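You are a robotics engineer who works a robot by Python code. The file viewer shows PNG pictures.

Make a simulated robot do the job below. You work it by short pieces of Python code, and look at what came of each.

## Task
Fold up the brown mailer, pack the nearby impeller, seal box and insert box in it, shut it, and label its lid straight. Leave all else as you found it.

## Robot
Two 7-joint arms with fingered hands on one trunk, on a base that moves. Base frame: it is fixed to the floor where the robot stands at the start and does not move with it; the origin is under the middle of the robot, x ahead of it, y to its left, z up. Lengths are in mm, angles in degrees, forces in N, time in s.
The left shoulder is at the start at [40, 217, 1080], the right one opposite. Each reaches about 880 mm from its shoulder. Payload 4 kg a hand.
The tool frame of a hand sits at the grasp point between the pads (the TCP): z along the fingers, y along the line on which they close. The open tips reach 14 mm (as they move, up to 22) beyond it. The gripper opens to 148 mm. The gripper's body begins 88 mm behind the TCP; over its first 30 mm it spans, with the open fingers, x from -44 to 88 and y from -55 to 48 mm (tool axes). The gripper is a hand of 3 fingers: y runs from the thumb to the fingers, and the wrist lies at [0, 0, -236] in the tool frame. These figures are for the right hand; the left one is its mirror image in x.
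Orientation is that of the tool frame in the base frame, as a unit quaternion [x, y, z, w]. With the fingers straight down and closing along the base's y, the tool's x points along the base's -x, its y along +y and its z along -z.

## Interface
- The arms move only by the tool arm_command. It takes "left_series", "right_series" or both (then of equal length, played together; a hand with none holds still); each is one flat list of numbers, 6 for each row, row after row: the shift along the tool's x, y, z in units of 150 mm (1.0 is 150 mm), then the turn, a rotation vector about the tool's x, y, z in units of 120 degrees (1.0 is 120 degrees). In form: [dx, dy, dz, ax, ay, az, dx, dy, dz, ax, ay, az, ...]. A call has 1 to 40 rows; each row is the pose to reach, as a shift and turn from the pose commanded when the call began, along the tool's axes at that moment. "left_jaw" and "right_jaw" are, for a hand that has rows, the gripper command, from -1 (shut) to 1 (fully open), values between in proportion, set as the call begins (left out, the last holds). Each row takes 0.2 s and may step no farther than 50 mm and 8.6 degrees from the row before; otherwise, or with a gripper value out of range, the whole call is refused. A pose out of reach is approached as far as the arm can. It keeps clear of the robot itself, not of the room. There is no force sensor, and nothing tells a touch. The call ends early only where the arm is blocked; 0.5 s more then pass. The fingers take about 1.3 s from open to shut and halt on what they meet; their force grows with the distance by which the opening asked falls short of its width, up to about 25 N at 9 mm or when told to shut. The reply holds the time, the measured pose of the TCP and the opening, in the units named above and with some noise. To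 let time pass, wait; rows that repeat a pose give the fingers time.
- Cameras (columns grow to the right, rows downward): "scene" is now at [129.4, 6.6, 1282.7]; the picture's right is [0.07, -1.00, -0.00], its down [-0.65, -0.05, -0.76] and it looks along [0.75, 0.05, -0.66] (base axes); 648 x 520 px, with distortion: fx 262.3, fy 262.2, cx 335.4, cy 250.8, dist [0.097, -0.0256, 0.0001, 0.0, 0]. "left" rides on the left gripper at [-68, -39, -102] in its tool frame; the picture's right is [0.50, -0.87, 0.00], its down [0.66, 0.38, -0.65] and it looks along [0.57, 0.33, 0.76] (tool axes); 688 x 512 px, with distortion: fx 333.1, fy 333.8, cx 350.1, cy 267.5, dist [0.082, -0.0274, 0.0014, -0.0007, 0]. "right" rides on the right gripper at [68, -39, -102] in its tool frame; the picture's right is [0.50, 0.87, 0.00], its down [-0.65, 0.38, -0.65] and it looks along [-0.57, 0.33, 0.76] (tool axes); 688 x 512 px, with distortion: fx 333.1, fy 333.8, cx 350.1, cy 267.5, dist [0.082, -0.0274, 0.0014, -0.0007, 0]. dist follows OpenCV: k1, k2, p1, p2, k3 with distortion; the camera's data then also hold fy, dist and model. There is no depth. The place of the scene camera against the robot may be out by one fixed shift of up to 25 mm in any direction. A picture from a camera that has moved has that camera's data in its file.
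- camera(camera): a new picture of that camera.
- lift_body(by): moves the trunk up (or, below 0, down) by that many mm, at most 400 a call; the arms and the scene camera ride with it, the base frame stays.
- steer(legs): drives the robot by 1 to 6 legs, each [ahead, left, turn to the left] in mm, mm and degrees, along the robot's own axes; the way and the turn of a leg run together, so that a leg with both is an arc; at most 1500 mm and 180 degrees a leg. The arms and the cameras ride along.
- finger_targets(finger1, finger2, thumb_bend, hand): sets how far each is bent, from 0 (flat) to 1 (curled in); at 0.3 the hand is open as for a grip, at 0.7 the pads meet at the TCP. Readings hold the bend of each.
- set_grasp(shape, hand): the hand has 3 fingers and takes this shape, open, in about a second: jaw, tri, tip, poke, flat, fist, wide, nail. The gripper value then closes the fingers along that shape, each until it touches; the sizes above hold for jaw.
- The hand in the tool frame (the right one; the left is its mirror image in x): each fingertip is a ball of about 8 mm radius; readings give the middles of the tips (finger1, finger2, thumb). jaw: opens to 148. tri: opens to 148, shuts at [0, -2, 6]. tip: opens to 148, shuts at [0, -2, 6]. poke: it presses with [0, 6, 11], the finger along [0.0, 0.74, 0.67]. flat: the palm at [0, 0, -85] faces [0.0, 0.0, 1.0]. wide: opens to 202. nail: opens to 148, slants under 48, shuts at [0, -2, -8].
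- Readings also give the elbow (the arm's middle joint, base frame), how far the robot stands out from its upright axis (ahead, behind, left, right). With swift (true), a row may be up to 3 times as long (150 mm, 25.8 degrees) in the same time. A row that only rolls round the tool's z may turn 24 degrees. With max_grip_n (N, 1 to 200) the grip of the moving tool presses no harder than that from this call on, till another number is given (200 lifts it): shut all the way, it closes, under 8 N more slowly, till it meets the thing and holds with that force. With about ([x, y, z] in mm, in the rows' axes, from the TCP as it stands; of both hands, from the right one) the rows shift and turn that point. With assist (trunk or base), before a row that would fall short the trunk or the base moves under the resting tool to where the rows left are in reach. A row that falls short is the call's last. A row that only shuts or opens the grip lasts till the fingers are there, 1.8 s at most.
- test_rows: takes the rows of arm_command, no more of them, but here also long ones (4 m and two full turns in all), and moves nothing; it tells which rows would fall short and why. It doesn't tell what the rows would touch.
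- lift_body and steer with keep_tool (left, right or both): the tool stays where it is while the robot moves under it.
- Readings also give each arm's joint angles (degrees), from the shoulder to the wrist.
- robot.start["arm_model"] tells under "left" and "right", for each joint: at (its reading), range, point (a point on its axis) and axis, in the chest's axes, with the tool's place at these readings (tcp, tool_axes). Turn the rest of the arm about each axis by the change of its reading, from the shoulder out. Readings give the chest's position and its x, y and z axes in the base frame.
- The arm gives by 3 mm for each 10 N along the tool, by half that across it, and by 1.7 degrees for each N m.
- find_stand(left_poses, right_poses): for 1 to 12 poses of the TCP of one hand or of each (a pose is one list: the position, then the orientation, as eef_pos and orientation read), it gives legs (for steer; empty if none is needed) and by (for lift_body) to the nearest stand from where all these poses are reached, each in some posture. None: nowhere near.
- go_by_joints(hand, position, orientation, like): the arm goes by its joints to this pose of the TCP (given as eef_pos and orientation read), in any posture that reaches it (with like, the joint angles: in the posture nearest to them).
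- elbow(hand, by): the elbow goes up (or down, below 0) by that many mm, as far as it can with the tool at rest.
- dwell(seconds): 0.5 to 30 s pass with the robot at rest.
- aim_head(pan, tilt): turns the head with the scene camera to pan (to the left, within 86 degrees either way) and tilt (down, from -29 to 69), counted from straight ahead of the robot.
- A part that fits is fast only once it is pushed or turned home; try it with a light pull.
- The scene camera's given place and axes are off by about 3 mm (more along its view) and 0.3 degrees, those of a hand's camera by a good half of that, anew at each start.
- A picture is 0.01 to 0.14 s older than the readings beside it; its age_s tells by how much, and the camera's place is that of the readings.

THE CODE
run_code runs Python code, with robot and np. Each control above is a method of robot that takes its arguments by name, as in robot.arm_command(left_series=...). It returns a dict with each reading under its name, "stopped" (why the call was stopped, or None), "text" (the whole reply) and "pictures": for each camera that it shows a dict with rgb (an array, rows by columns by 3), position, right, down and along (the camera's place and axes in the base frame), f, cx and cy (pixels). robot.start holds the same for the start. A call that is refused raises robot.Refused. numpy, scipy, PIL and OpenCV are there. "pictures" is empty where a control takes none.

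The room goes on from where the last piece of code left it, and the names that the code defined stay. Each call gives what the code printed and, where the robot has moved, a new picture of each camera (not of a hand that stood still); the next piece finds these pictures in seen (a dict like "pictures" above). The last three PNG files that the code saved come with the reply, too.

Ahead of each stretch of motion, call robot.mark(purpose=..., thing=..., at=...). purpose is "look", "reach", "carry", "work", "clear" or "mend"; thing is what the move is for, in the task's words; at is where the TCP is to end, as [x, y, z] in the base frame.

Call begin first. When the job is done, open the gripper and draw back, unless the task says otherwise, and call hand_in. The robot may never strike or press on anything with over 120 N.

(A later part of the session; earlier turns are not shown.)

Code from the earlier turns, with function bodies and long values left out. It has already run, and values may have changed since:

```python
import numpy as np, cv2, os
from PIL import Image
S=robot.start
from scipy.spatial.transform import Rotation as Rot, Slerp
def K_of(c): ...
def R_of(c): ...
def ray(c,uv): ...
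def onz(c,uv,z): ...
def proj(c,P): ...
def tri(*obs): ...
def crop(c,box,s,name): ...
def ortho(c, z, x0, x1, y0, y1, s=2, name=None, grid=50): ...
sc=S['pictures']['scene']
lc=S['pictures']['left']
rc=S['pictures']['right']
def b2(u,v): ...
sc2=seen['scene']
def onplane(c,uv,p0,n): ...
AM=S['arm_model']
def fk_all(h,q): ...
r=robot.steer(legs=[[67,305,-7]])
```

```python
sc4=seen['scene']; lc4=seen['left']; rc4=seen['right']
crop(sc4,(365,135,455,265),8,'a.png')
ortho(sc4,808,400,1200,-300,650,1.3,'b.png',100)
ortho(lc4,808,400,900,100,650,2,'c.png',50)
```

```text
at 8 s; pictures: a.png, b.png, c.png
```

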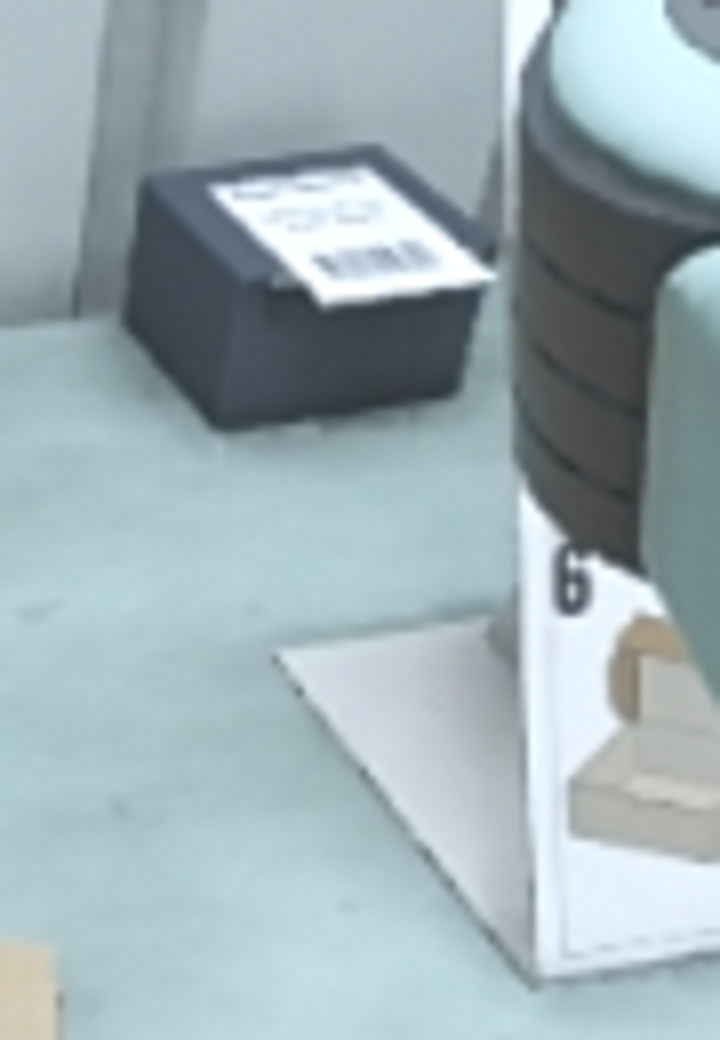

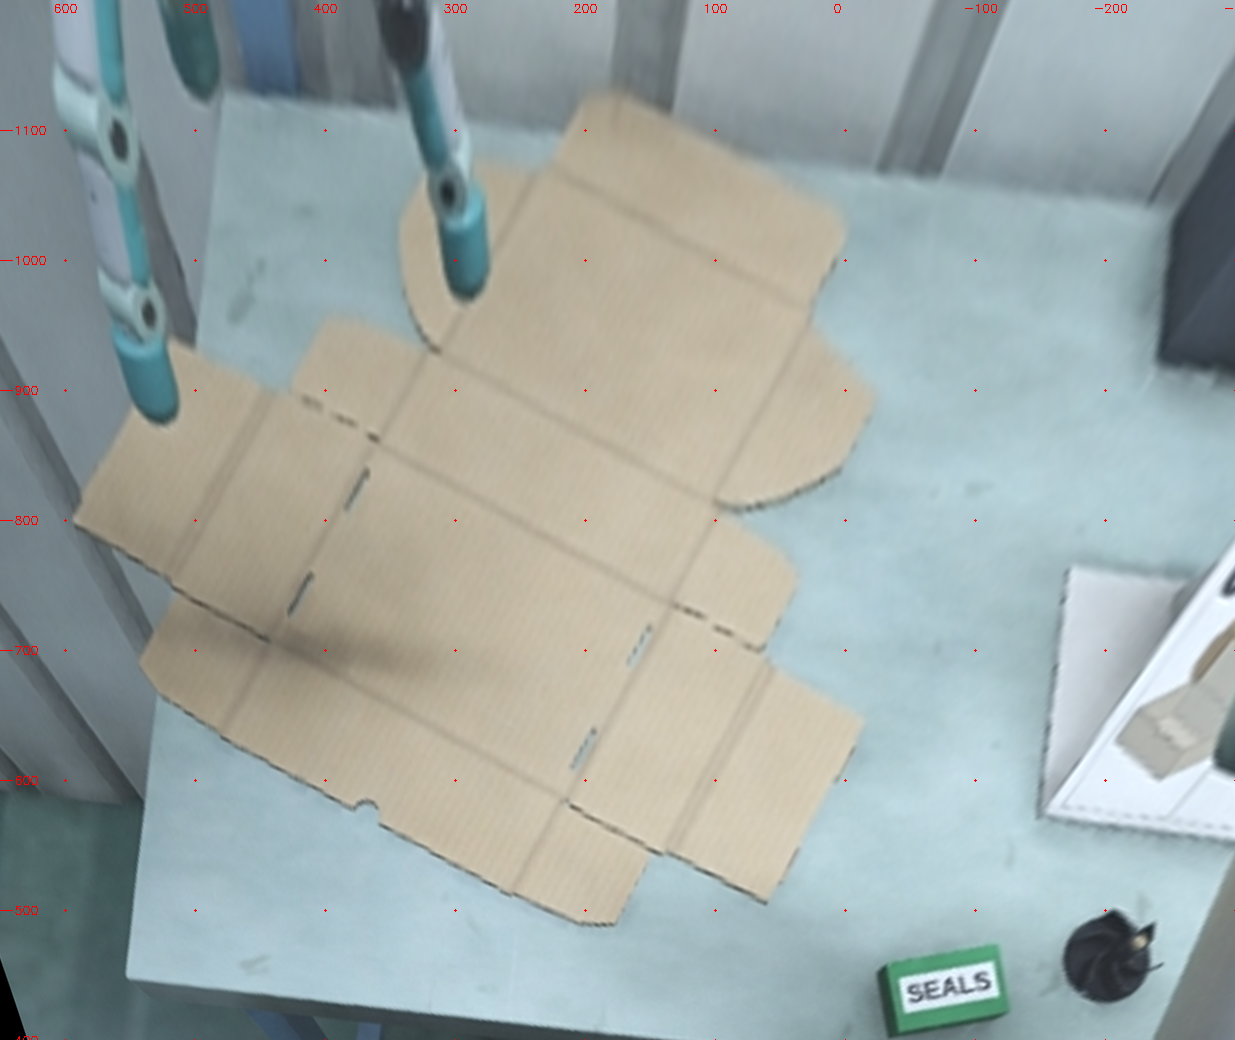

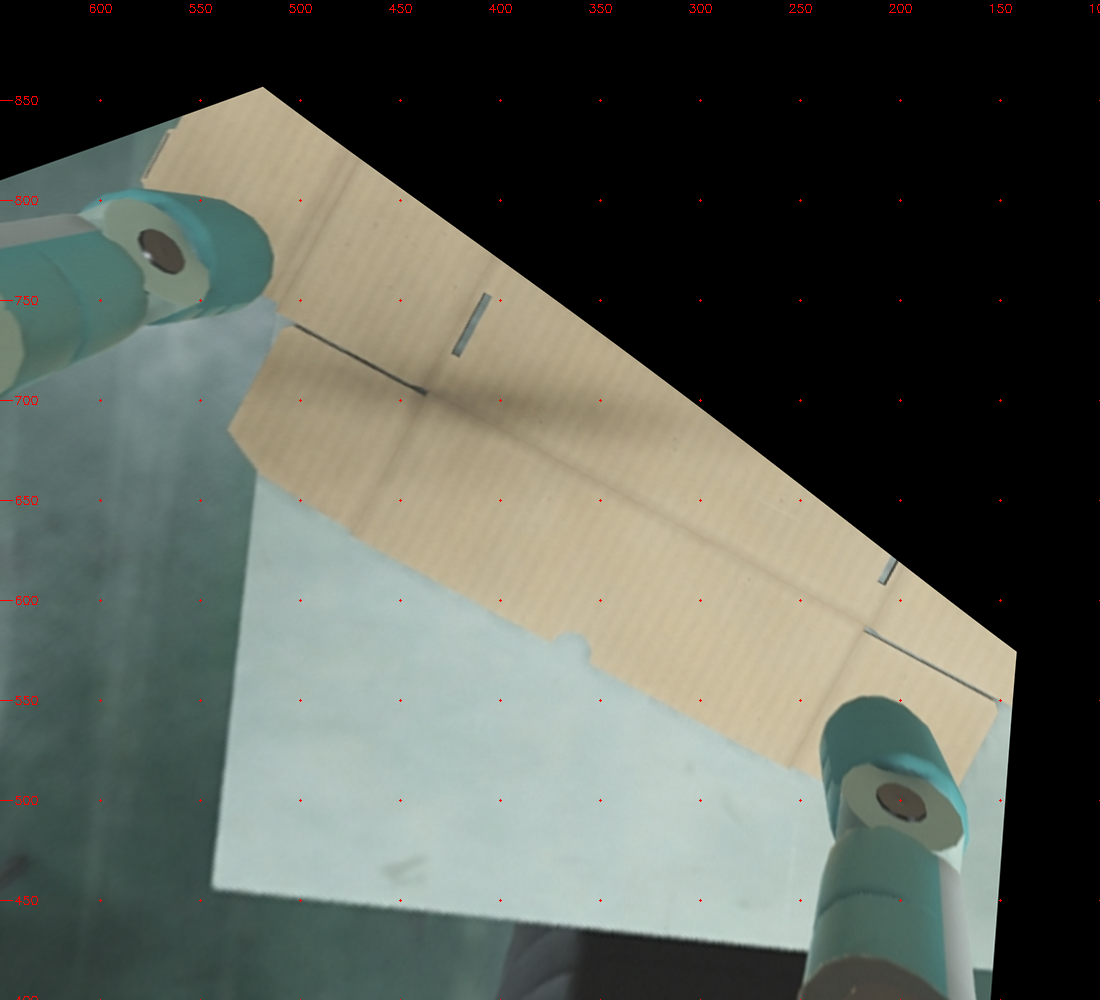

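```python
def gcrop(c,box,s,name,step=10,marks=None):
    x0,y0,x1,y1=box
    a=c['rgb'][max(y0,0):y1,max(x0,0):x1]; x0=max(x0,0); y0=max(y0,0)
    im=cv2.resize(a,None,fx=s,fy=s,interpolation=cv2.INTER_CUBIC)
    f=lambda u,v:(int(round((u-x0+0.5)*s-0.5)),int(round((v-y0+0.5)*s-0.5)))
    if step:
        for u in range(int(np.ceil(x0/step))*step,x1,step):
            p=f(u,y0); cv2.line(im,(p[0],0),(p[0],6),(255,0,0),1)
            if u%(2*step)==0 or s*step>=45: cv2.putText(im,str(u),(p[0]-12,18),0,0.4,(255,0,0),1)
            for v in range(int(np.ceil(y0/step))*step,y1,step): 
                p=f(u,v)
                if 0<=p[1]<im.shape[0] and 0<=p[0]<im.shape[1]: im[p[1]:p[1]+2,p[0]:p[0]+2]=(255,0,0)
        for v in range(int(np.ceil(y0/step))*step,y1,step):
            p=f(x0,v); cv2.line(im,(0,p[1]),(6,p[1]),(255,0,0),1)
            if v%(2*step)==0 or s*step>=45: cv2.putText(im,str(v),(8,p[1]+4),0,0.4,(255,0,0),1)
    if marks is not None:
        for poly,col in marks:
            uv=proj(c,poly)
            if len(uv)==1:
                if not np.isnan(uv).any(): cv2.circle(im,f(*uv[0]),3,col,1)
            for a_,b_ in zip(uv[:-1],uv[1:]):
                if not (np.isnan(a_).any() or np.isnan(b_).any()): cv2.line(im,f(*a_),f(*b_),col,1,cv2.LINE_AA)
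    if name: Image.fromarray(im).save(name)
    return im
def hcat(ims,name):
    H=max(i.shape[0] for i in ims); Image.fromarray(np.hstack([np.pad(i,((0,H-i.shape[0]),(0,4),(0,0))) for i in ims])).save(name)
hcat([gcrop(lc,(220,40,380,220),4,None),gcrop(lc4,(540,0,688,90),4,None)],'a.png')
gcrop(rc4,(390,260,560,512),4,'b.png')
gcrop(sc4,(95,175,385,340),4.5,'c.png')
```

```text
at 8 s; pictures: a.png, b.png, c.png
```

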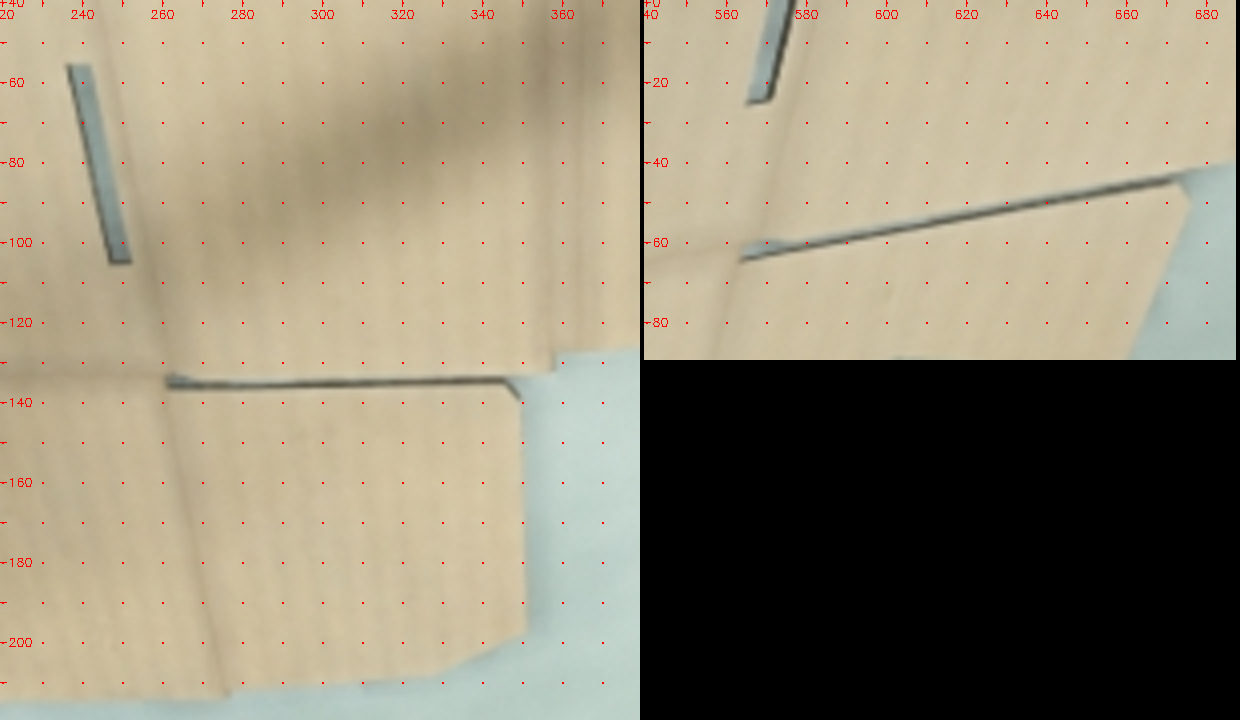

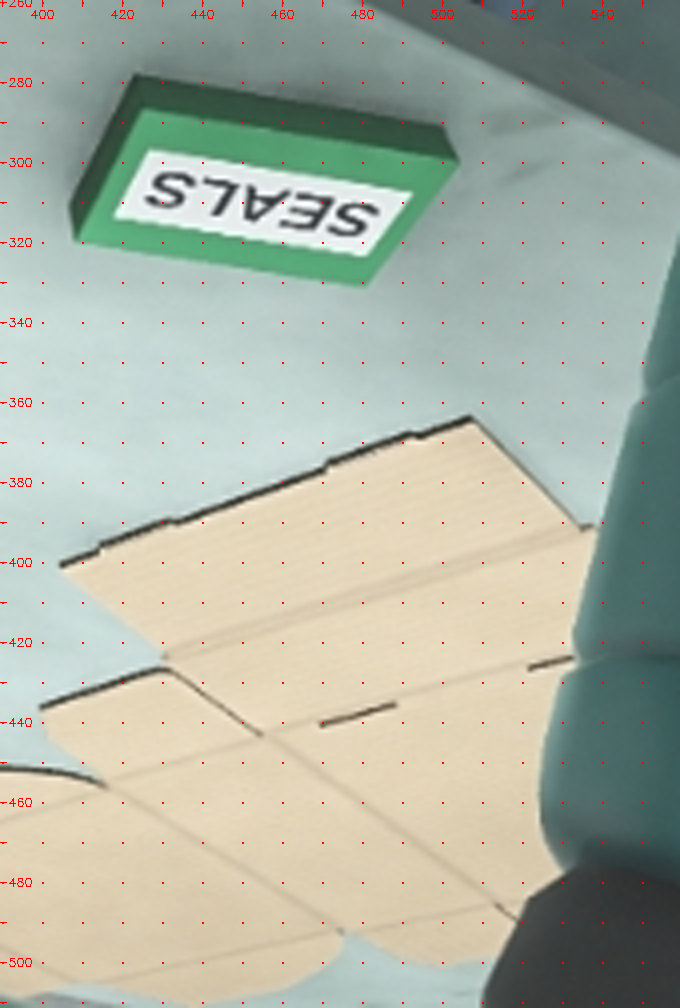

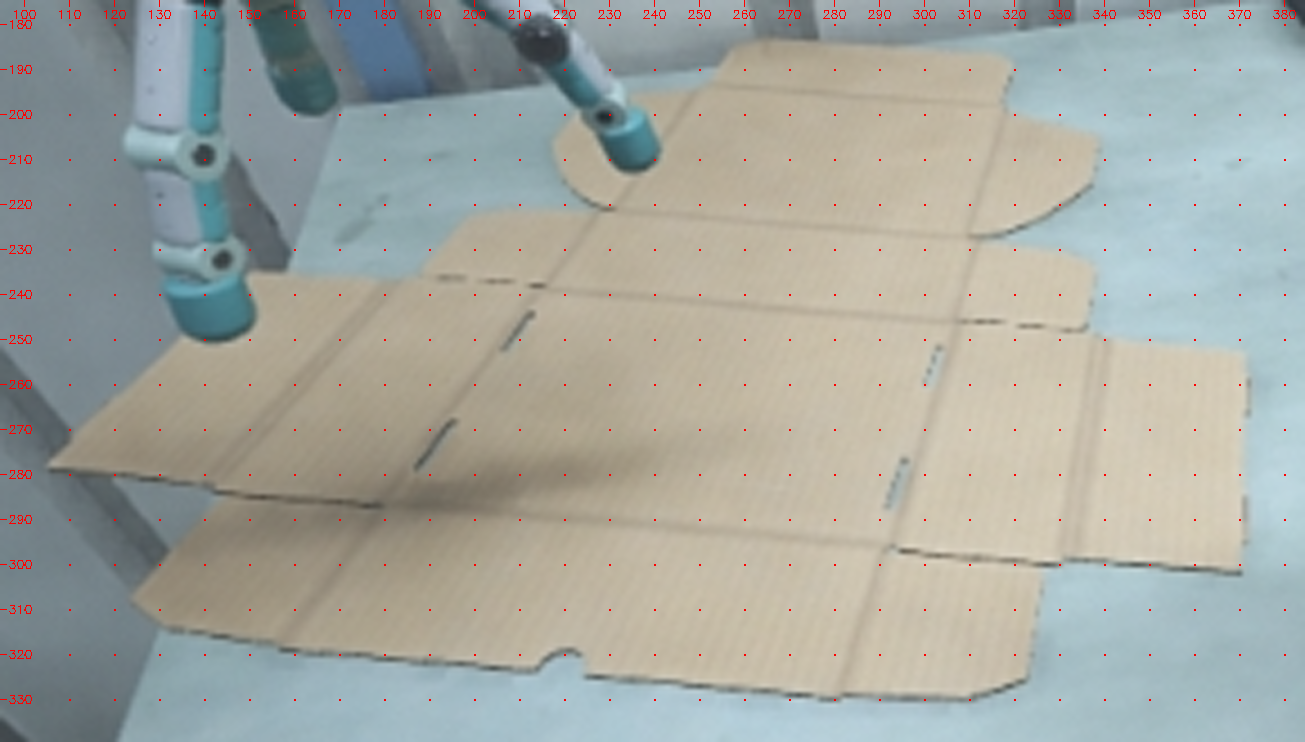

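```python
print(tri((lc,(260.8,136.6)),(lc4,(563,65))))
print(tri((lc,(246.5,105.5)),(lc4,(565,25.6))))
print(tri((lc,(349.5,139.5)),(lc4,(676,50))))
print('L/R',tri((lc,(461,120)),(rc4,(507.5,364.5))), tri((lc,(358,132.5)),(rc4,(533.8,392))), tri((lc,(236,55.5)),(rc4,(521.5,427))))
print('R/R board corner',tri((rc,(466,411)),(rc4,(333,354))))
print('L/Sc',tri((lc4,(563.5,63)),(sc4,(293,296.5))),tri((lc4,(254,118.5)),(sc4,(179.5,287))),tri((lc4,(335,318)),(sc4,(84,440))))
print('Sc/Sc',tri((sc,b2(636,561)),(sc4,(293,296.5))),tri((sc,b2(930,700)),(sc4,(370.3,301.5))),tri((sc,b2(298,385)),(sc4,(179.5,287))))
hcat([gcrop(lc,(440,40,500,140),5,None),gcrop(lc4,(160,20,280,150),5,None)],'a.png')
```

```text
(array([579.7, 215.2, 796.8]), [0.1, 0.1])
(array([605.9, 208.2, 798.3]), [0.0, 0.0])
(array([537.8, 145.6, 797.4]), [0.2, 0.2])
L/R (array([506.1,  53.9, 807.3]), [0.7, 0.7]) (array([543.8, 132.8, 807.1]), [2.2, 2.2]) (array([636.6, 188.4, 806.1]), [0.2, 0.2])
R/R board corner (array([ 564.6, -160. ,  810.4]), [3.0, 3.0])
L/Sc (array([584.7, 215.6, 805.1]), [1.6, 1.6]) (array([702.8, 438.9, 811.2]), [2.7, 2.7]) (array([451. , 552.7, 802.6]), [2.9, 2.9])
Sc/Sc (array([585.7, 213.9, 804.7]), [0.1, 0.1]) (array([510.9,  57.1, 800.8]), [0.0, 0.0]) (array([712.5, 444.3, 804.5]), [1.1, 1.1])
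at 8 s; pictures: a.png
```

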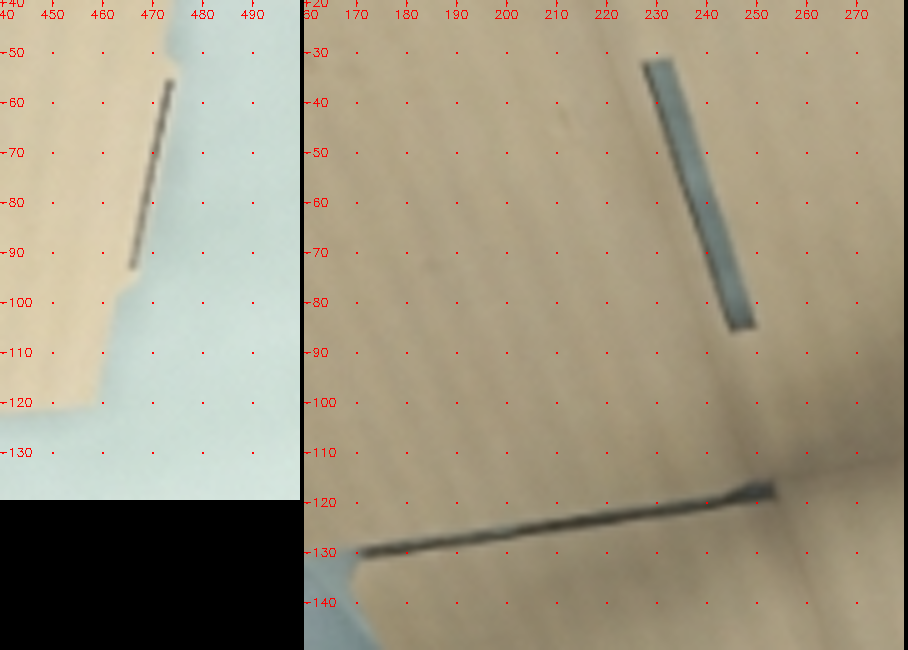

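```python
def unit(v): v=np.array(v,float); return v/np.linalg.norm(v)
def Rz(d): return Rot.from_euler('z',d,degrees=True).as_matrix()
def Rax(a,d): return Rot.from_rotvec(unit(a)*np.radians(d)).as_matrix()
R0=Rot.from_quat([0,1,0,0]).as_matrix()
def Rt(z,y):
    z=unit(z); y=np.array(y,float); y=unit(y-z*(y@z)); return np.stack([np.cross(y,z),y,z],1)
last=r
def meas(h,rr=None):
    rr=rr or last
    return np.array(rr[h+'_eef_pos'],float),Rot.from_quat(rr[h+'_orientation']).as_matrix()
cmd={h:meas(h) for h in ('left','right')}
def sync(*hs):
    for h in hs or ('left','right'): cmd[h]=meas(h)
def ang(A,B): return np.degrees(Rot.from_matrix(A.T@B).magnitude())
def dense(p0,way,blend=0):
    # polyline through poses -> dense list
    out=[p0]
    for p,R in way:
        pa,Ra=out[-1]; p=np.array(p,float)
        n=max(1,int(np.ceil(max(np.linalg.norm(p-pa)/2,ang(Ra,R)/0.5))))
        rv=Rot.from_matrix(Ra.T@R).as_rotvec()
        for i in range(1,n+1): out.append((pa+(p-pa)*i/n,Ra@Rot.from_rotvec(rv*i/n).as_matrix()))
    if blend:
        P=np.array([o[0] for o in out]); Q=np.array([Rot.from_matrix(o[1]).as_quat() for o in out])
        for i in range(1,len(Q)):
            if Q[i]@Q[i-1]<0: Q[i]*=-1
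        k=int(blend/2); o2=[]
        for i in range(len(out)):
            w=min(k,i,len(out)-1-i); o2.append((P[i-w:i+w+1].mean(0),Rot.from_quat(Q[i-w:i+w+1].mean(0)).as_matrix()))
        out=o2
    return out
def path(h,way,v=40,w=7.5,blend=0,n=None,start=None):
    d=dense(start or cmd[h],way,blend)
    s=np.cumsum([0]+[max(np.linalg.norm(b[0]-a[0])/v,ang(a[1],b[1])/w,1e-9) for a,b in zip(d[:-1],d[1:])])
    n=max(n or 0,int(np.ceil(s[-1]-1e-6)),1); out=[]
    for i in range(1,n+1):
        t=s[-1]*i/n; j=min(max(np.searchsorted(s,t),1),len(s)-1); f=(t-s[j-1])/(s[j]-s[j-1])
        a,b=d[j-1],d[j]; out.append((a[0]+(b[0]-a[0])*f,a[1]@Rot.from_rotvec(Rot.from_matrix(a[1].T@b[1]).as_rotvec()*f).as_matrix()))
    return out
def series(h,poses,start=None):
    p0,Ra=start or cmd[h]; o=[]
    for p,R in poses:
        o+=list(Ra.T@(np.array(p)-p0)/150)+list(np.degrees(Rot.from_matrix(Ra.T@R).as_rotvec())/120)
    return [float(x) for x in o]
def status(hs=('left','right')):
    for h in hs:
        p,R=meas(h); print(h,'pos',p,'err',p-cmd[h][0],'rot err %.1f'%ang(R,cmd[h][1]),'w',last[h+'_gripper_width'],'q',np.array(last[h+'_joint angles']),'elb',np.array(last[h+'_elbow']))
        print('    tips',tips(h).tolist().__repr__() if False else np.round(tips(h),1).tolist(),'bend',last[h+'_bend'])
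    print('clock',last['clock'],'stopped',last['stopped'],'chest',last['chest position'])
def tips(h,rr=None):
    rr=rr or last; p,R=meas(h,rr); return np.array(rr[h+'_fingertips'])@R.T+p
def go(left=None,right=None,lj=None,rj=None,quiet=False,**kw):
    global last
    P={'left':left,'right':right}; P={h:list(v) for h,v in P.items() if v}
    n=max(len(v) for v in P.values())
    for h in P: P[h]+= [P[h][-1]]*(n-len(P[h]))
    for i in range(0,n,40):
        a=dict(kw)
        for h in P: a[h+'_series']=series(h,P[h][i:i+40])
        if i==0:
            if lj is not None: a['left_jaw']=lj
            if rj is not None: a['right_jaw']=rj
        last=robot.arm_command(**a)
        for h in P: cmd[h]=P[h][i:i+40][-1]
        if last['stopped']:
            print('STOPPED',last['stopped']); print(last['text']); break
    if not quiet: status(list(P))
    return last
def test(left=None,right=None):
    P={'left':left,'right':right}; P={h:list(v) for h,v in P.items() if v}
    n=max(len(v) for v in P.values()); a={}
    for h in P:
        P[h]+= [P[h][-1]]*(n-len(P[h]))
        idx=np.unique(np.round(np.linspace(0,n-1,min(n,40))).astype(int))
        a[h+'_series']=series(h,[P[h][i] for i in idx])
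    t=robot.test_rows(**a); print(t['text']); return t
TC=np.array([451,548,0.]); TH=-7.0
def T(u,v,z): return TC+Rz(TH)@np.array([u,v,z],float)
def Tinv(p): return (np.array(p,float)-TC)@Rz(TH)
for zz in (803,):
    for uv in [(563.5,63),(254,118.5),(335,318),(580,227),(228,203)]: print(onz(lc4,uv,zz),Tinv(onz(lc4,uv,zz)))
    for uv in [(293,296.5),(179.5,287),(215.5,238),(307.5,245.8),(84,440),(520,320)]: print('s',onz(sc4,uv,zz))
pR=np.array([691,245,840.]); RR=Rz(-28+30)@R0
t=test(right=path('right',[((480,20,950),Rz(0)@R0),(pR+[0,0,40],RR),(pR-[0,0,25],RR)]))
print({k:v for k,v in t.items() if k!='text'})
```

```text
[583.7 216.5 803. ] [ 172.1 -312.8  803. ]
[702.2 439.4 803. ] [262.5 -77.2 803. ]
[452.5 548.9 803. ] [  1.4   1.  803. ]
[413.  242.7 803. ] [  -0.5 -307.7  803. ]
[661.6 523.7 803. ] [212.    1.6 803. ]
s [587.  213.8 803. ]
s [712.6 444.9 803. ]
s [869.1 360.2 803. ]
s [741.7 131.6 803. ]
s [451.8 555.8 803. ]
s [ 360.8 -201.8  803. ]
right hand would fall short: row 7, 8, 9, 10, 11, 12, 13, 14, 15, 16, 17, 18 (row 7: the arm would meet the robot's body; short by 26.0 mm and 1.0 degrees; another posture of the arm reaches the last pose; with assist the robot looks for a place from which the rows are in reach)
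right fingertips at the last pose, as now bent (base frame): [[619.0, 286.0, 810.0], [761.0, 291.0, 810.0], [694.0, 165.0, 811.0]]
{'stopped': None, 'right hand would fall short': "row 7, 8, 9, 10, 11, 12, 13, 14, 15, 16, 17, 18 (row 7: the arm would meet the robot's body; short by 26.0 mm and 1.0 degrees; another posture of the arm reaches the last pose; with assist the robot looks for a place from which the rows are in reach)", 'right fingertips at the last pose, as now bent (base frame)': [[619.0, 286.0, 810.0], [761.0, 291.0, 810.0], [694.0, 165.0, 811.0]], 'pictures': {}}
at 8 s; pictures: scene
```

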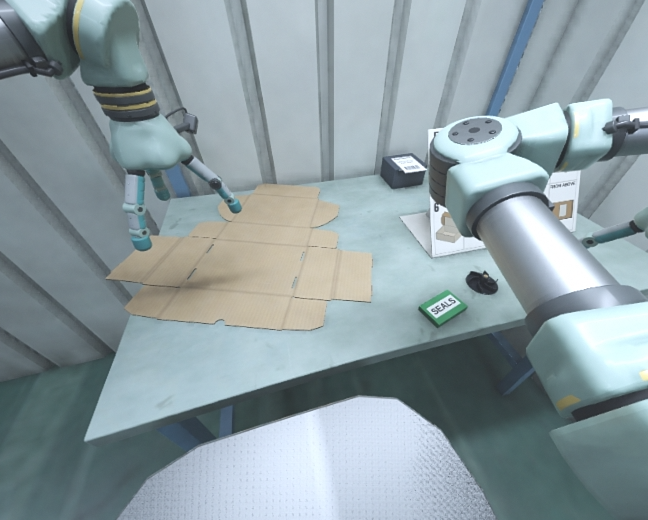

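```python
from scipy.optimize import least_squares
def chest(rr=None):
    rr=rr or last; C=np.array(rr['chest axes']).T; U,_,Vt=np.linalg.svd(C); return np.array(rr['chest position'],float),U@Vt
def fkw(h,q,ch=None):
    c,C=ch or chest(); p,R,pts,ax=fk_all(h,q); return C@p+c,C@R,pts@C.T+c,ax@C.T
def ik(h,p,R,q0,ch=None,it=60,qpref=None):
    ch=ch or chest(); lo,hi=np.array(AM[h]['range']).T; q=np.array(q0,float)
    for k in range(it):
        pp,RR_,pts,ax=fkw(h,q,ch)
        e=np.r_[(np.array(p)-pp)/300,Rot.from_matrix(R@RR_.T).as_rotvec()]
        if np.linalg.norm(e)<3e-4 and (qpref is None or k>15): break
        J=np.vstack([np.cross(ax,pp-pts).T/300,ax.T])
        W=np.ones(7)
        for _ in range(3):
            Jp=(W[:,None]*J.T)@np.linalg.inv((J*W)@J.T+1e-4*np.eye(6)); dq=np.degrees(Jp@e)
            if qpref is not None and k<15: dq+=W*((np.eye(7)-Jp@J)@(np.array(qpref)-q))*0.3
            bad=((q+dq>hi-1)&(dq>0)|(q+dq<lo+1)&(dq<0))&(W>0)
            if not bad.any(): break
            W[bad]=0
        m=np.abs(dq).max(); q=np.clip(q+dq*min(1,15/max(m,1e-9)),lo+1,hi-1)
    pp,RR_,pts,ax=fkw(h,q,ch)
    return q,np.linalg.norm(pp-p),ang(R,RR_),pts
def sols(h,p,R,ch=None,n=40,seed=0):
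    rng=np.random.default_rng(seed); lo,hi=np.array(AM[h]['range']).T; out=[]
    for i in range(n):
        q,e,a,pts=ik(h,p,R,rng.uniform(lo*0.8,hi*0.8),ch)
        if e<1 and a<0.5: out.append((q,pts[3],np.minimum(q-lo,hi-q).min()))
    return sorted(out,key=lambda s:s[0][2])
def follow(h,poses,q0=None,ch=None,every=3):
    q=np.array(q0 if q0 is not None else last[h+'_joint angles'],float)
    for i,(p,R) in enumerate(poses):
        q,e,a,pts=ik(h,p,R,q,ch)
        if i%every==0 or i==len(poses)-1 or e>2: print(i,np.array(p),'q',np.round(q),'e %.0f %.0f'%(e,a),'elb',np.round(pts[3]),'wr',np.round(pts[5]))
    return q
for h in ('left','right'): print(fkw(h,last[h+'_joint angles'])[0]-meas(h)[0])
for yaw in (2,):
    for s_ in sols('right',np.array([691,245,820.]),Rz(yaw)@R0): print(np.round(s_[0]),np.round(s_[1]),round(s_[2]))
print()
for s_ in sols('right',T(135,-215,820),Rz(23)@R0): print(np.round(s_[0]),np.round(s_[1]),round(s_[2]))
```

```text
[-5.2  1.3  4.9]
[-4.6  2.2  3.8]
[  85.   -2.  -85.   47.  119. -111.  -14.] [ 464.   82. 1054.] 21
[  84.   -2.  -82.   47.  117. -113.  -13.] [ 464.   82. 1049.] 21
[  84.   -2.  -81.   47. -138.  113.   92.] [ 464.   83. 1048.] 21
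[  82.   -2.  -77.   47. -144.  117.   90.] [ 463.   85. 1040.] 20
[  74.   -6.  -51.   47.   99. -135.   -7.] [455. 107. 998.] 17

[  77.    1.  -76.   86. -150.  128.   96.] [ 457.   63. 1005.] 14
[  76.    1.  -75.   86. -153.  130.   94.] [455.  65. 999.] 11
[  68.   -2.  -63.   86.  126. -150.   19.] [444.  83. 957.] 14
at 8 s; pictures: none, as the robot has not moved
```

```python
def sweep(h,p,R,ch=None,q3s=(-140,-125,-110,-95,-80,-65,-50,-30),branch=(-1,),pr=True):
    ch=ch or chest(); lo,hi=np.array(AM[h]['range']).T; out=[]
    for q3 in q3s:
        for b in branch:
            best=None
            for q7 in (-120,0,120):
                def res(x):
                    q=np.r_[x[:2],q3,x[2:]]; pp,RR_,_,_=fkw(h,q,ch)
                    return np.r_[(pp-p)/300,Rot.from_matrix(R@RR_.T).as_rotvec()]
                l=np.r_[lo[:2],lo[3:]].copy(); u=np.r_[hi[:2],hi[3:]].copy()
                if b<0: l[4]=0
                else: u[4]=0
                x0=[85,20,80,-120 if b<0 else 120,100 if b<0 else -100,q7]
                s_=least_squares(res,x0,bounds=(l,u),x_scale=50,max_nfev=40)
                if best is None or s_.cost<best.cost: best=s_
                if best.cost<1e-7: break
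            if best.cost<1e-5:
                q=np.r_[best.x[:2],q3,best.x[2:]]; pts=fkw(h,q,ch)[2]; m=np.minimum(q-lo,hi-q).min(); out.append((q,pts[3],m))
                if pr: print('  ',np.round(q),np.round(pts[3]),round(m))
    return out
import time; t0=time.time()
for p,R in [(np.array([691,245,820.]),Rz(2)@R0),(T(135,-215,820),Rz(23)@R0)]:
    print(p); sweep('right',p,R)
print(time.time()-t0)
```

```text
[691. 245. 820.]
   [ 104.   -9. -140.   47.  -63.   78.   98.] [ 458.  121. 1146.] 7
   [ 100.   -5. -125.   47.  -82.   86.  101.] [ 462.  101. 1126.] 18
   [  95.   -3. -110.   47. -101.   94.  100.] [ 465.   88. 1101.] 20
   [  89.   -2.  -95.   47. -120.  104.   97.] [ 465.   82. 1074.] 21
   [  84.   -2.  -80.   47. -139.  114.   92.] [ 464.   83. 1046.] 21
   [  78.   -4.  -65.   47. -160.  125.   83.] [ 460.   92. 1020.] 4
[558.8 318.2 820. ]
   [ 119.  -13. -140.   86.  -56.   53.  110.] [ 426.  149. 1234.] 7
   [ 111.   -5. -125.   86.  -81.   68.  118.] [ 448.  101. 1192.] 18
   [ 101.   -0. -110.   86. -102.   85.  117.] [ 460.   70. 1138.] 23
   [  90.    2.  -95.   86. -122.  103.  111.] [ 464.   56. 1079.] 25
   [  79.    2.  -80.   86. -144.  122.  100.] [ 459.   60. 1019.] 20
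3.6408371925354004
at 8 s; pictures: none, as the robot has not moved
```

```python
robot.mark(purpose="reach",thing="brown mailer's front wall",at=[float(x) for x in T(-40,-70,900)])
last=robot.set_grasp(shape='poke',hand='left'); status(['left']); print(last['left_fingertips'])
s_=robot.camera(camera='scene')['pictures']['scene']; gcrop(s_,(80,90,260,270),5,'a.png')
RL=Rz(TH-90)@R0
for u in (-30,20,70):
    print(u); sweep('left',T(u,-80,810),RL)
```

```text
left pos [ 665.8  365.4 1007.8] err [ 0.5  2.1 -0.3] rot err 0.4 w 0.0 q [ 112.1   21.6  -98.6   72.8 -110.1  117.8  -79. ] elb [ 488.8  585.3 1209.5]
    tips [[681.6, 373.0, 1038.2], [651.0, 375.7, 1039.0], [665.6, 367.4, 1002.1]] bend [0.78, 0.78, 0.93]
clock 10.0 stopped None chest [91.1, 305.9, 1081.2]
[[-14.8, 9.4, -30.4], [16.0, 8.6, -31.2], [0.4, 2.0, 5.7]]
-30
20
   [ 121.   37. -140.  134. -108.   61. -109.] [ 448.  686. 1218.] 7
   [ 110.   44. -125.  134. -115.   77. -115.] [ 447.  719. 1164.] 10
   [  99.   48. -110.  134. -122.   91. -121.] [ 444.  737. 1114.] 10
   [  87.   50.  -95.  134. -129.  104. -128.] [ 439.  744. 1067.] 10
   [  75.   49.  -80.  134. -137.  118. -136.] [ 434.  743. 1022.] 10
   [  64.   47.  -65.  134. -149.  134. -148.] [427. 734. 975.] 10
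70
   [ 120.   34. -140.  124. -100.   60. -120.] [ 455.  673. 1218.] 7
   [ 110.   41. -125.  124. -110.   76. -124.] [ 455.  706. 1166.] 20
   [  99.   46. -110.  124. -118.   90. -130.] [ 452.  724. 1117.] 20
   [  88.   47.  -95.  124. -127.  103. -136.] [ 449.  731. 1070.] 20
   [  77.   47.  -80.  124. -137.  117. -144.] [ 444.  731. 1025.] 20
   [  66.   44.  -65.  124. -150.  133. -156.] [438. 721. 978.] 14
at 10 s; pictures: scene, left, a.png
```

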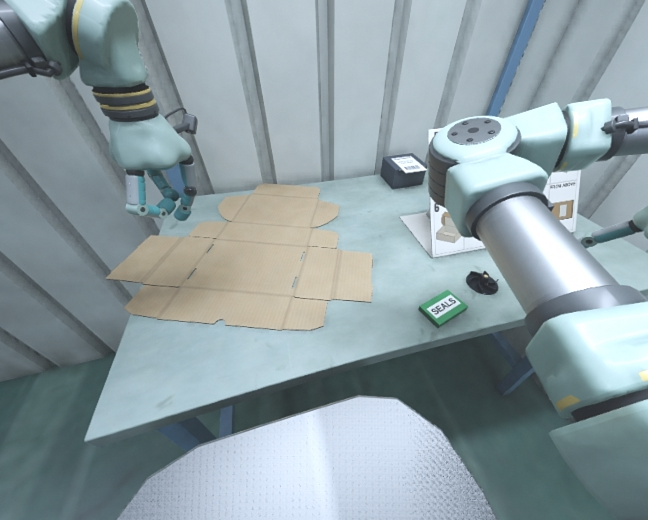

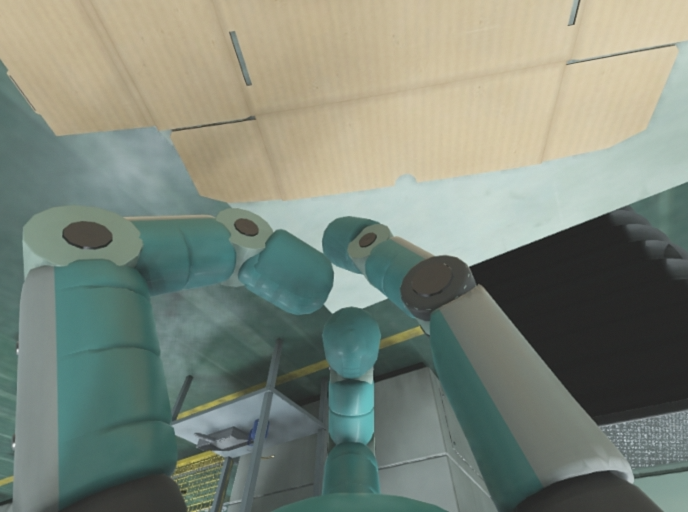

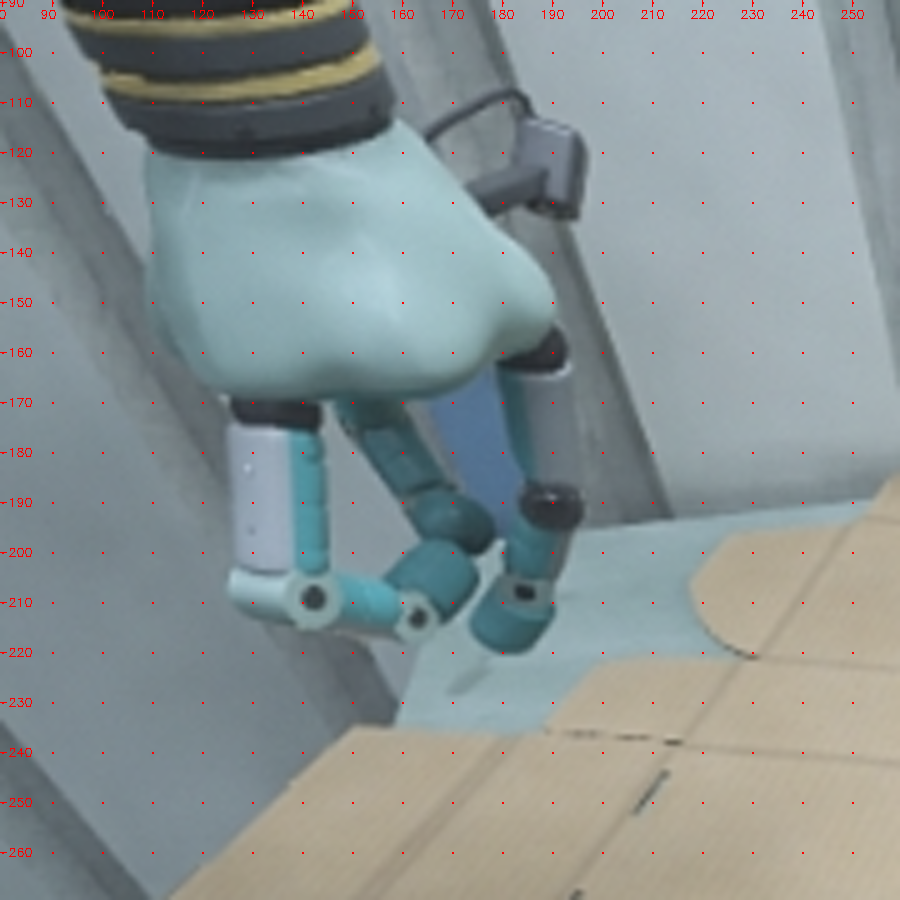

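```python
lcP=seen['left']
def intool(c,h,uv,rr,n,d):
    p,R=meas(h,rr); P=onplane(c,uv,p+R@(np.array(n)*d),R@np.array(n,float)); return R.T@(P-p)
for nm,c_,rr,uvs in [('poke',lcP,last,[(430,279),(367,239)]),('open',lc,S,[(640,235),(614,140)])]:
    print(nm,'thumb',[intool(c_,'left',uv,rr,(-1,0,0),10) for uv in uvs])
for nm,c_,rr,uvs in [('poke',lcP,last,[(87,235),(246,228)]),('open',lc,S,[(58,235),(87,141)])]:
    o=[intool(c_,'left',uv,rr,(-0.5,-0.866,0),10) for uv in uvs]; print(nm,'f1 (r,z)',[(round(x@[-0.866,0.5,0],1),round(x[2],1)) for x in o])
last=robot.lift_body(by=110); sync(); status()
RL=Rz(TH-75)@R0
t=test(left=path('left',[(T(-20,-70,930),RL),(T(-50,-80,800),RL),(T(-20,-80,785),RL)]))
BX={'o':np.array([646,328.5,0.]),'a':-28.3}
def B(x,y,z): return BX['o']+Rz(BX['a'])@np.array([x,y,z],float)
def Binv(p): return (np.array(p,float)-BX['o'])@Rz(BX['a'])
sweep('right',B(92,-55,820),Rz(BX['a']+90)@R0); print(); sweep('right',T(142,-223,820),Rz(TH+90)@R0);
```

```text
poke thumb [array([-10. , -28.9, -41.3]), array([-10. , -12.3, -12.8])]
open thumb [array([-10. , -65.7, -51.5]), array([-10. , -77.2, -21. ])]
poke f1 (r,z) [(np.float64(64.5), np.float64(-47.7)), (np.float64(38.6), np.float64(-25.9))]
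open f1 (r,z) [(np.float64(66.5), np.float64(-52.2)), (np.float64(77.3), np.float64(-22.3))]
left pos [ 666.8  365.3 1116.1] err [0. 0. 0.] rot err 0.0 w 0.0 q [ 112.3   21.5  -98.7   72.6 -110.1  118.   -79.2] elb [ 489.5  582.9 1316.2]
    tips [[683.9, 372.9, 1149.2], [651.6, 376.8, 1147.4], [667.8, 365.0, 1110.2]] bend [0.78, 0.78, 0.9]
right pos [ 310.  -244.3 1060. ] err [0. 0. 0.] rot err 0.0 w 147.9 q [ 95.6   4.6  72.8 114.9  31.4 129.  -78. ] elb [ 449.8  -12.1 1231.8]
    tips [[243.9, -195.5, 1054.4], [385.0, -212.9, 1053.8], [300.4, -325.3, 1052.9]] bend [0.3, 0.3, 0.3]
clock 12.0 stopped None chest [92.4, 304.6, 1186.8]
every row is in reach
left fingertips at the last pose, as now bent (base frame): [[431.0, 457.0, 819.0], [427.0, 489.0, 818.0], [420.0, 472.0, 780.0]]
   [  89.  -11. -140.   35.  -67.   75.   36.] [ 464.  133. 1160.] 7
   [  86.   -8. -125.   35.  -85.   80.   37.] [ 464.  120. 1147.] 15
   [  83.   -6. -110.   35. -104.   87.   37.] [ 462.  112. 1131.] 17
   [  79.   -6.  -95.   35. -122.   94.   34.] [ 459.  109. 1113.] 17
   [  74.   -6.  -80.   35. -139.  101.   30.] [ 455.  110. 1096.] 17
   [  70.   -7.  -65.   35. -157.  107.   25.] [ 450.  116. 1079.] 7

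   [ 104.  -12. -140.   81.  -73.   50.   60.] [ 459.  136. 1248.] 7
   [  95.   -4. -125.   81.  -95.   66.   62.] [ 467.   94. 1204.] 19
   [  86.    1. -110.   81. -114.   83.   58.] [ 465.   67. 1153.] 24
   [  76.    3.  -95.   81. -133.   99.   49.] [ 455.   56. 1099.] 26
   [  66.    2.  -80.   81. -153.  116.   37.] [ 438.   61. 1046.] 11
at 12 s; pictures: scene, right, left
```

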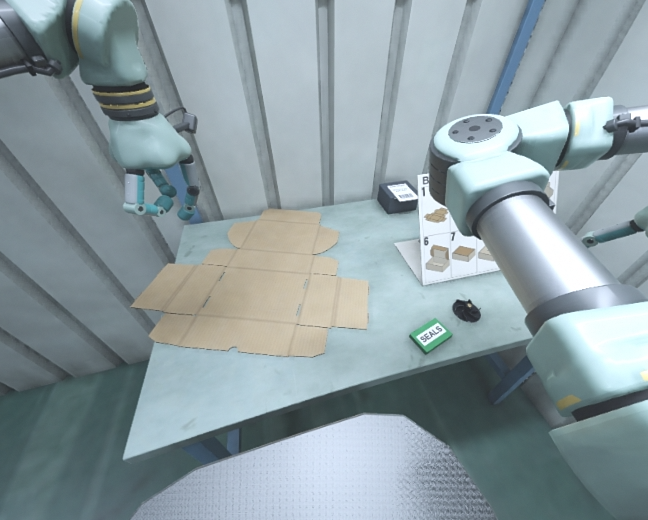

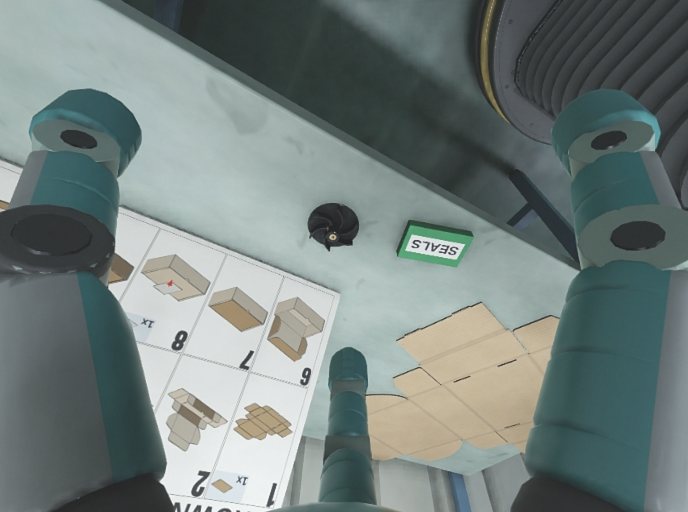

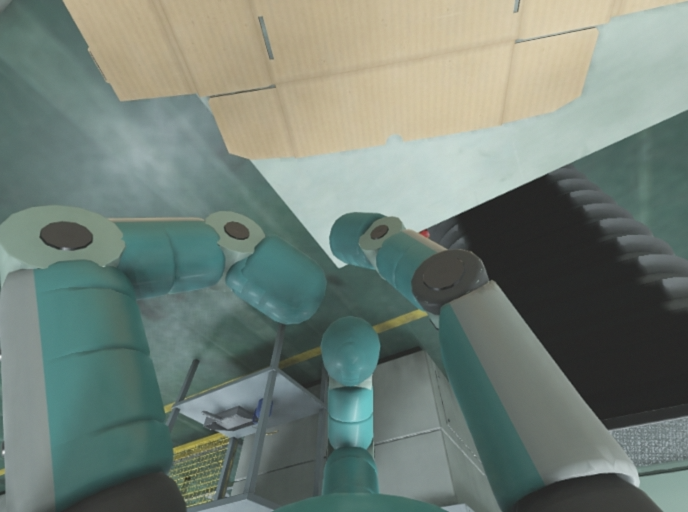

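```python
lc5=seen['left']; rc5=seen['right']; sc5=seen['scene']; print(last['left_fingertips'])
print(tri((lc4,(563.5,63)),(lc5,(515,42))),tri((lc4,(254,118.5)),(lc5,(276,87))),tri((lc5,(515,42)),(rc5,(521,356))))
go(left=path('left',[(T(10,-40,930),RL)],v=48,w=8.4))
robot.mark(purpose="reach",thing="brown mailer",at=[float(x) for x in B(92,-55,816)])
RR=Rz(BX['a']+90)@R0
try:
    last=robot.go_by_joints(hand='right',position=[float(x) for x in B(88,-55,890)],orientation=[float(x) for x in Rot.from_matrix(RR).as_quat()],like=[88,-4,-110,45,-104,88,37])
    sync('right'); status()
except robot.Refused as e: print('refused',e)
```

```text
[[-16.0, 9.6, -33.1], [16.5, 9.7, -31.2], [-1.0, -0.2, 5.9]]
(array([587.3, 219.5, 811.2]), [0.4, 0.4]) (array([701.4, 444.5, 790.4]), [0.3, 0.3]) (array([590.2, 214.2, 804.8]), [6.8, 6.8])
left pos [454.8 507.6 931.7] err [-1.3  0.5  1.7] rot err 0.5 w 0.0 q [ 100.8   57.3 -108.1  138.3 -122.1   95.4 -113.7] elb [ 406.6  778.4 1218.2]
    tips [[466.5, 492.9, 965.1], [462.1, 525.3, 962.9], [454.8, 506.6, 925.8]] bend [0.78, 0.78, 0.9]
clock 15.1 stopped None chest [91.0, 305.5, 1186.0]
left pos [454.4 509.5 929.7] err [-1.7  2.4 -0.3] rot err 0.5 w 0.0 q [ 100.4   57.2 -108.3  138.4 -122.6   95.1 -113.3] elb [ 406.3  779.7 1219.7]
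    tips [[466.1, 494.8, 963.1], [461.7, 527.2, 960.9], [454.4, 508.5, 923.8]] bend [0.78, 0.78, 0.9]
right pos [698.5 237.7 889.9] err [0. 0. 0.] rot err 0.0 w 147.9 q [  90.5   -1.8 -108.    47.  -104.6   92.1   41.3] elb [ 464.1   82.6 1181.6]
    tips [[628.9, 194.0, 884.3], [696.7, 319.0, 883.7], [770.4, 199.2, 882.9]] bend [0.3, 0.3, 0.3]
clock 22.4 stopped None chest [92.1, 307.7, 1190.8]
at 22 s; pictures: scene, right, left
```

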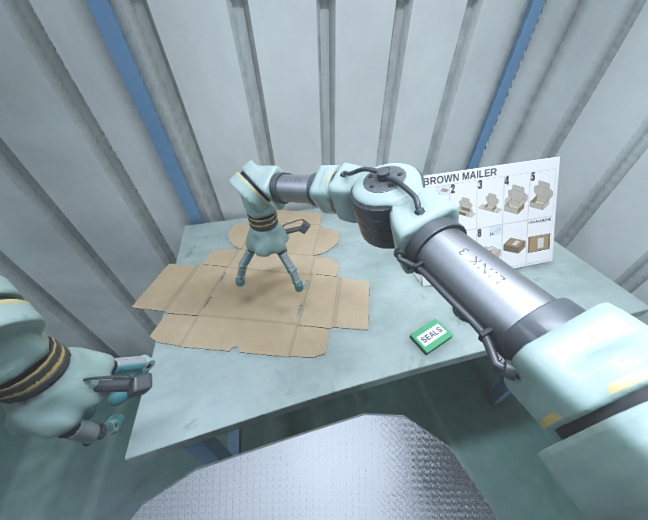

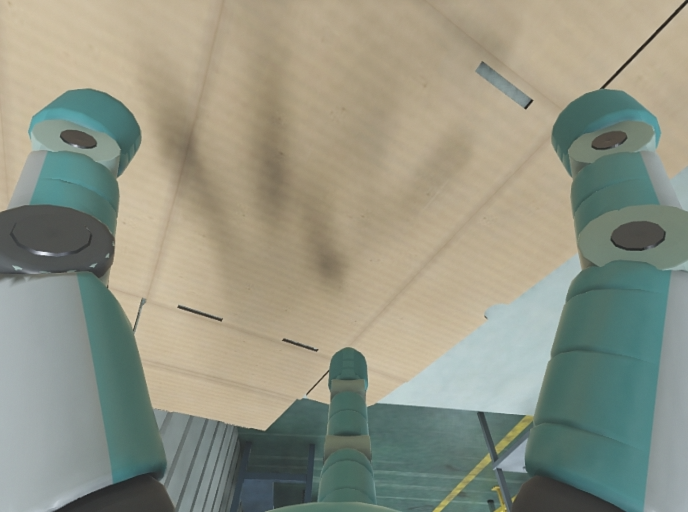

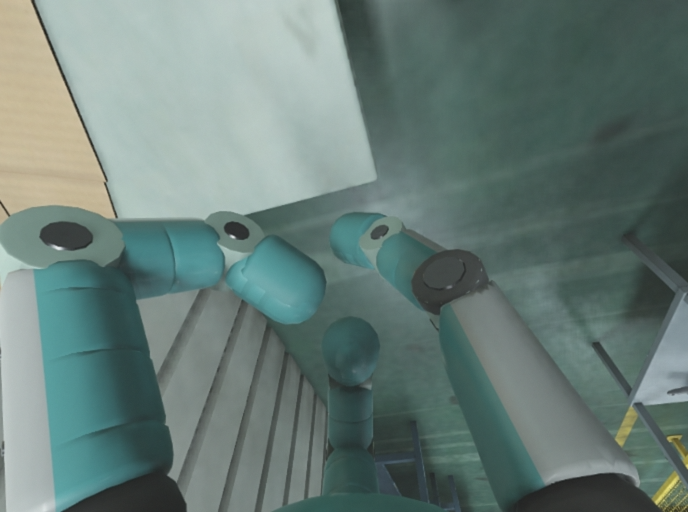

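```python
rc6=seen['right']; lc6=seen['left']; sc6=seen['scene']
gcrop(sc6,(440,150,570,275),8,'a.png',step=0)
hcat([gcrop(rc6,(460,40,620,130),4,None),gcrop(rc6,(120,280,340,400),3,None)],'b.png')
for i in range(4):
    t=robot.camera(camera='right'); print([ (k,v) for k,v in t.items() if k in('right_eef_pos','chest position','clock')], t['pictures']['right']['position'], t['text'][:100])
```

```text
[] [699.1 158.5 993. ] taken
[] [699.1 158.5 993. ] taken
[] [699.1 158.5 993. ] taken
[] [699.1 158.5 993. ] taken
at 22 s; pictures: a.png, b.png
```

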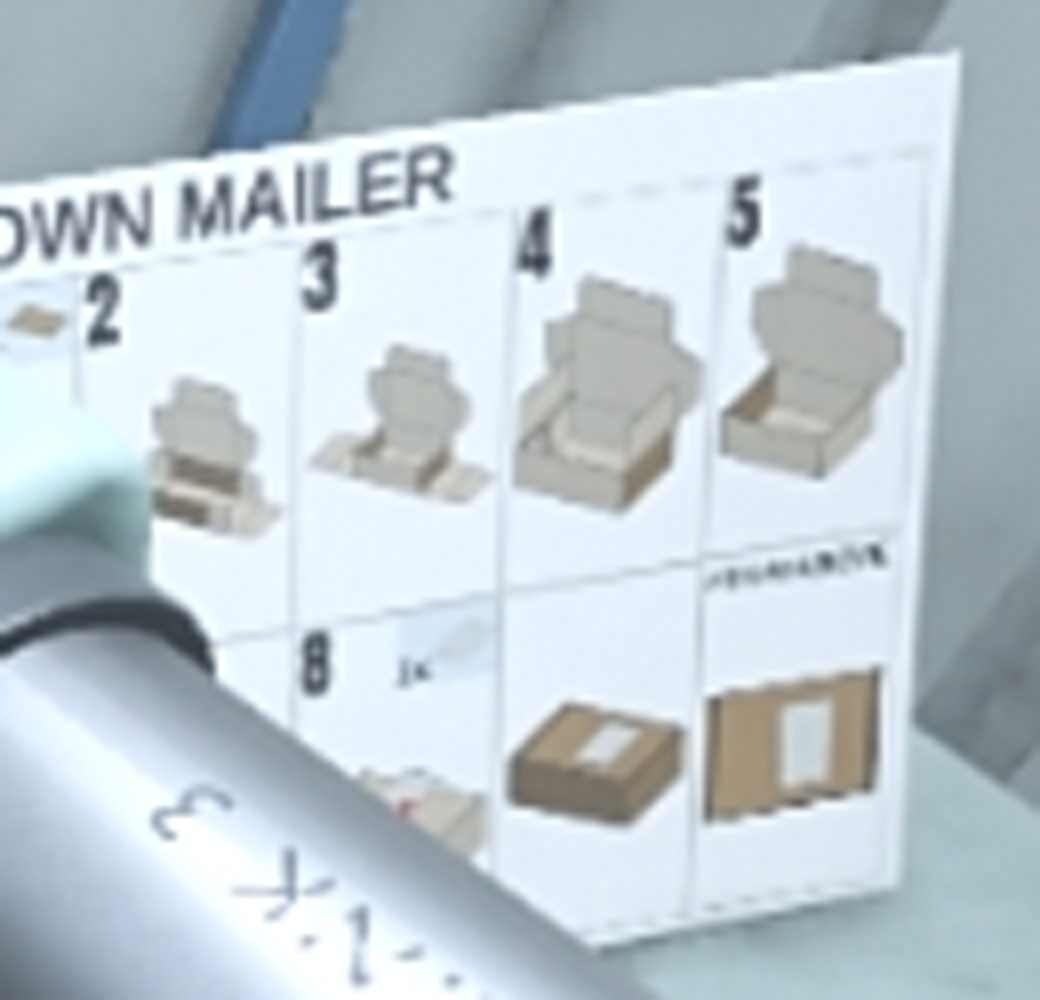

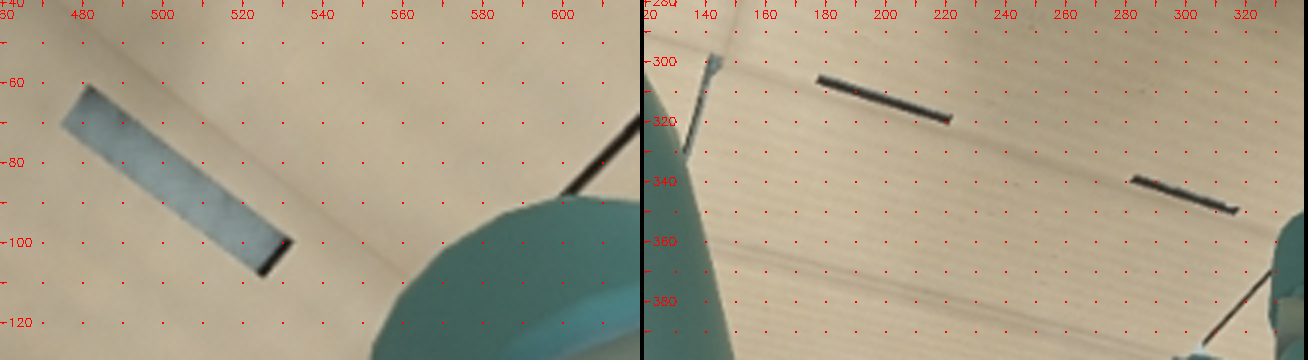

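```python
print(tri((lc4,(565,25.6)),(rc6,(525,109))),tri((lc4,(250,105)),(rc6,(317.5,349))),tri((lc4,(233,51)),(rc6,(283,338))))
print(tri((lc6,(376,181)),(sc6,(123,459))),tri((lc6,(376,181)),(lc4,(335,318))))
def cfk(h,rr=None):
    rr=rr or last; return fk_all(h,rr[h+'_joint angles'])[0]
go(right=path('right',[(B(90,-52,832),RR)],v=20),rj=0.4)
print(last['right_fingertips'],cfk('right'))
```

```text
(array([607.3, 210.1, 805. ]), [1.1, 1.1]) (array([716.7, 434.8, 797.6]), [5.6, 5.6]) (array([749. , 415.6, 799.1]), [4.6, 4.6])
(array([452.1, 555.9, 798.4]), [4.5, 4.5]) (array([451.6, 549.4, 802. ]), [0.2, 0.2])
right pos [699.4 241.1 831.1] err [-1.2  1.1 -0.9] rot err 0.3 w 96.1 q [  83.9   -5.1 -108.8   38.9 -105.2   87.8   39.1] elb [ 460.6  103.8 1143.8]
    tips [[656.8, 214.7, 825.4], [697.6, 290.1, 824.9], [750.2, 212.9, 823.7]] bend [0.47, 0.48, 0.41]
clock 23.6 stopped None chest [92.0, 307.8, 1190.8]
[[43.4, 25.0, 5.9], [-42.3, 24.7, 6.2], [0.8, -58.1, 7.2]] [ 610.     8.1 -351.9]
at 24 s; pictures: scene, right
```

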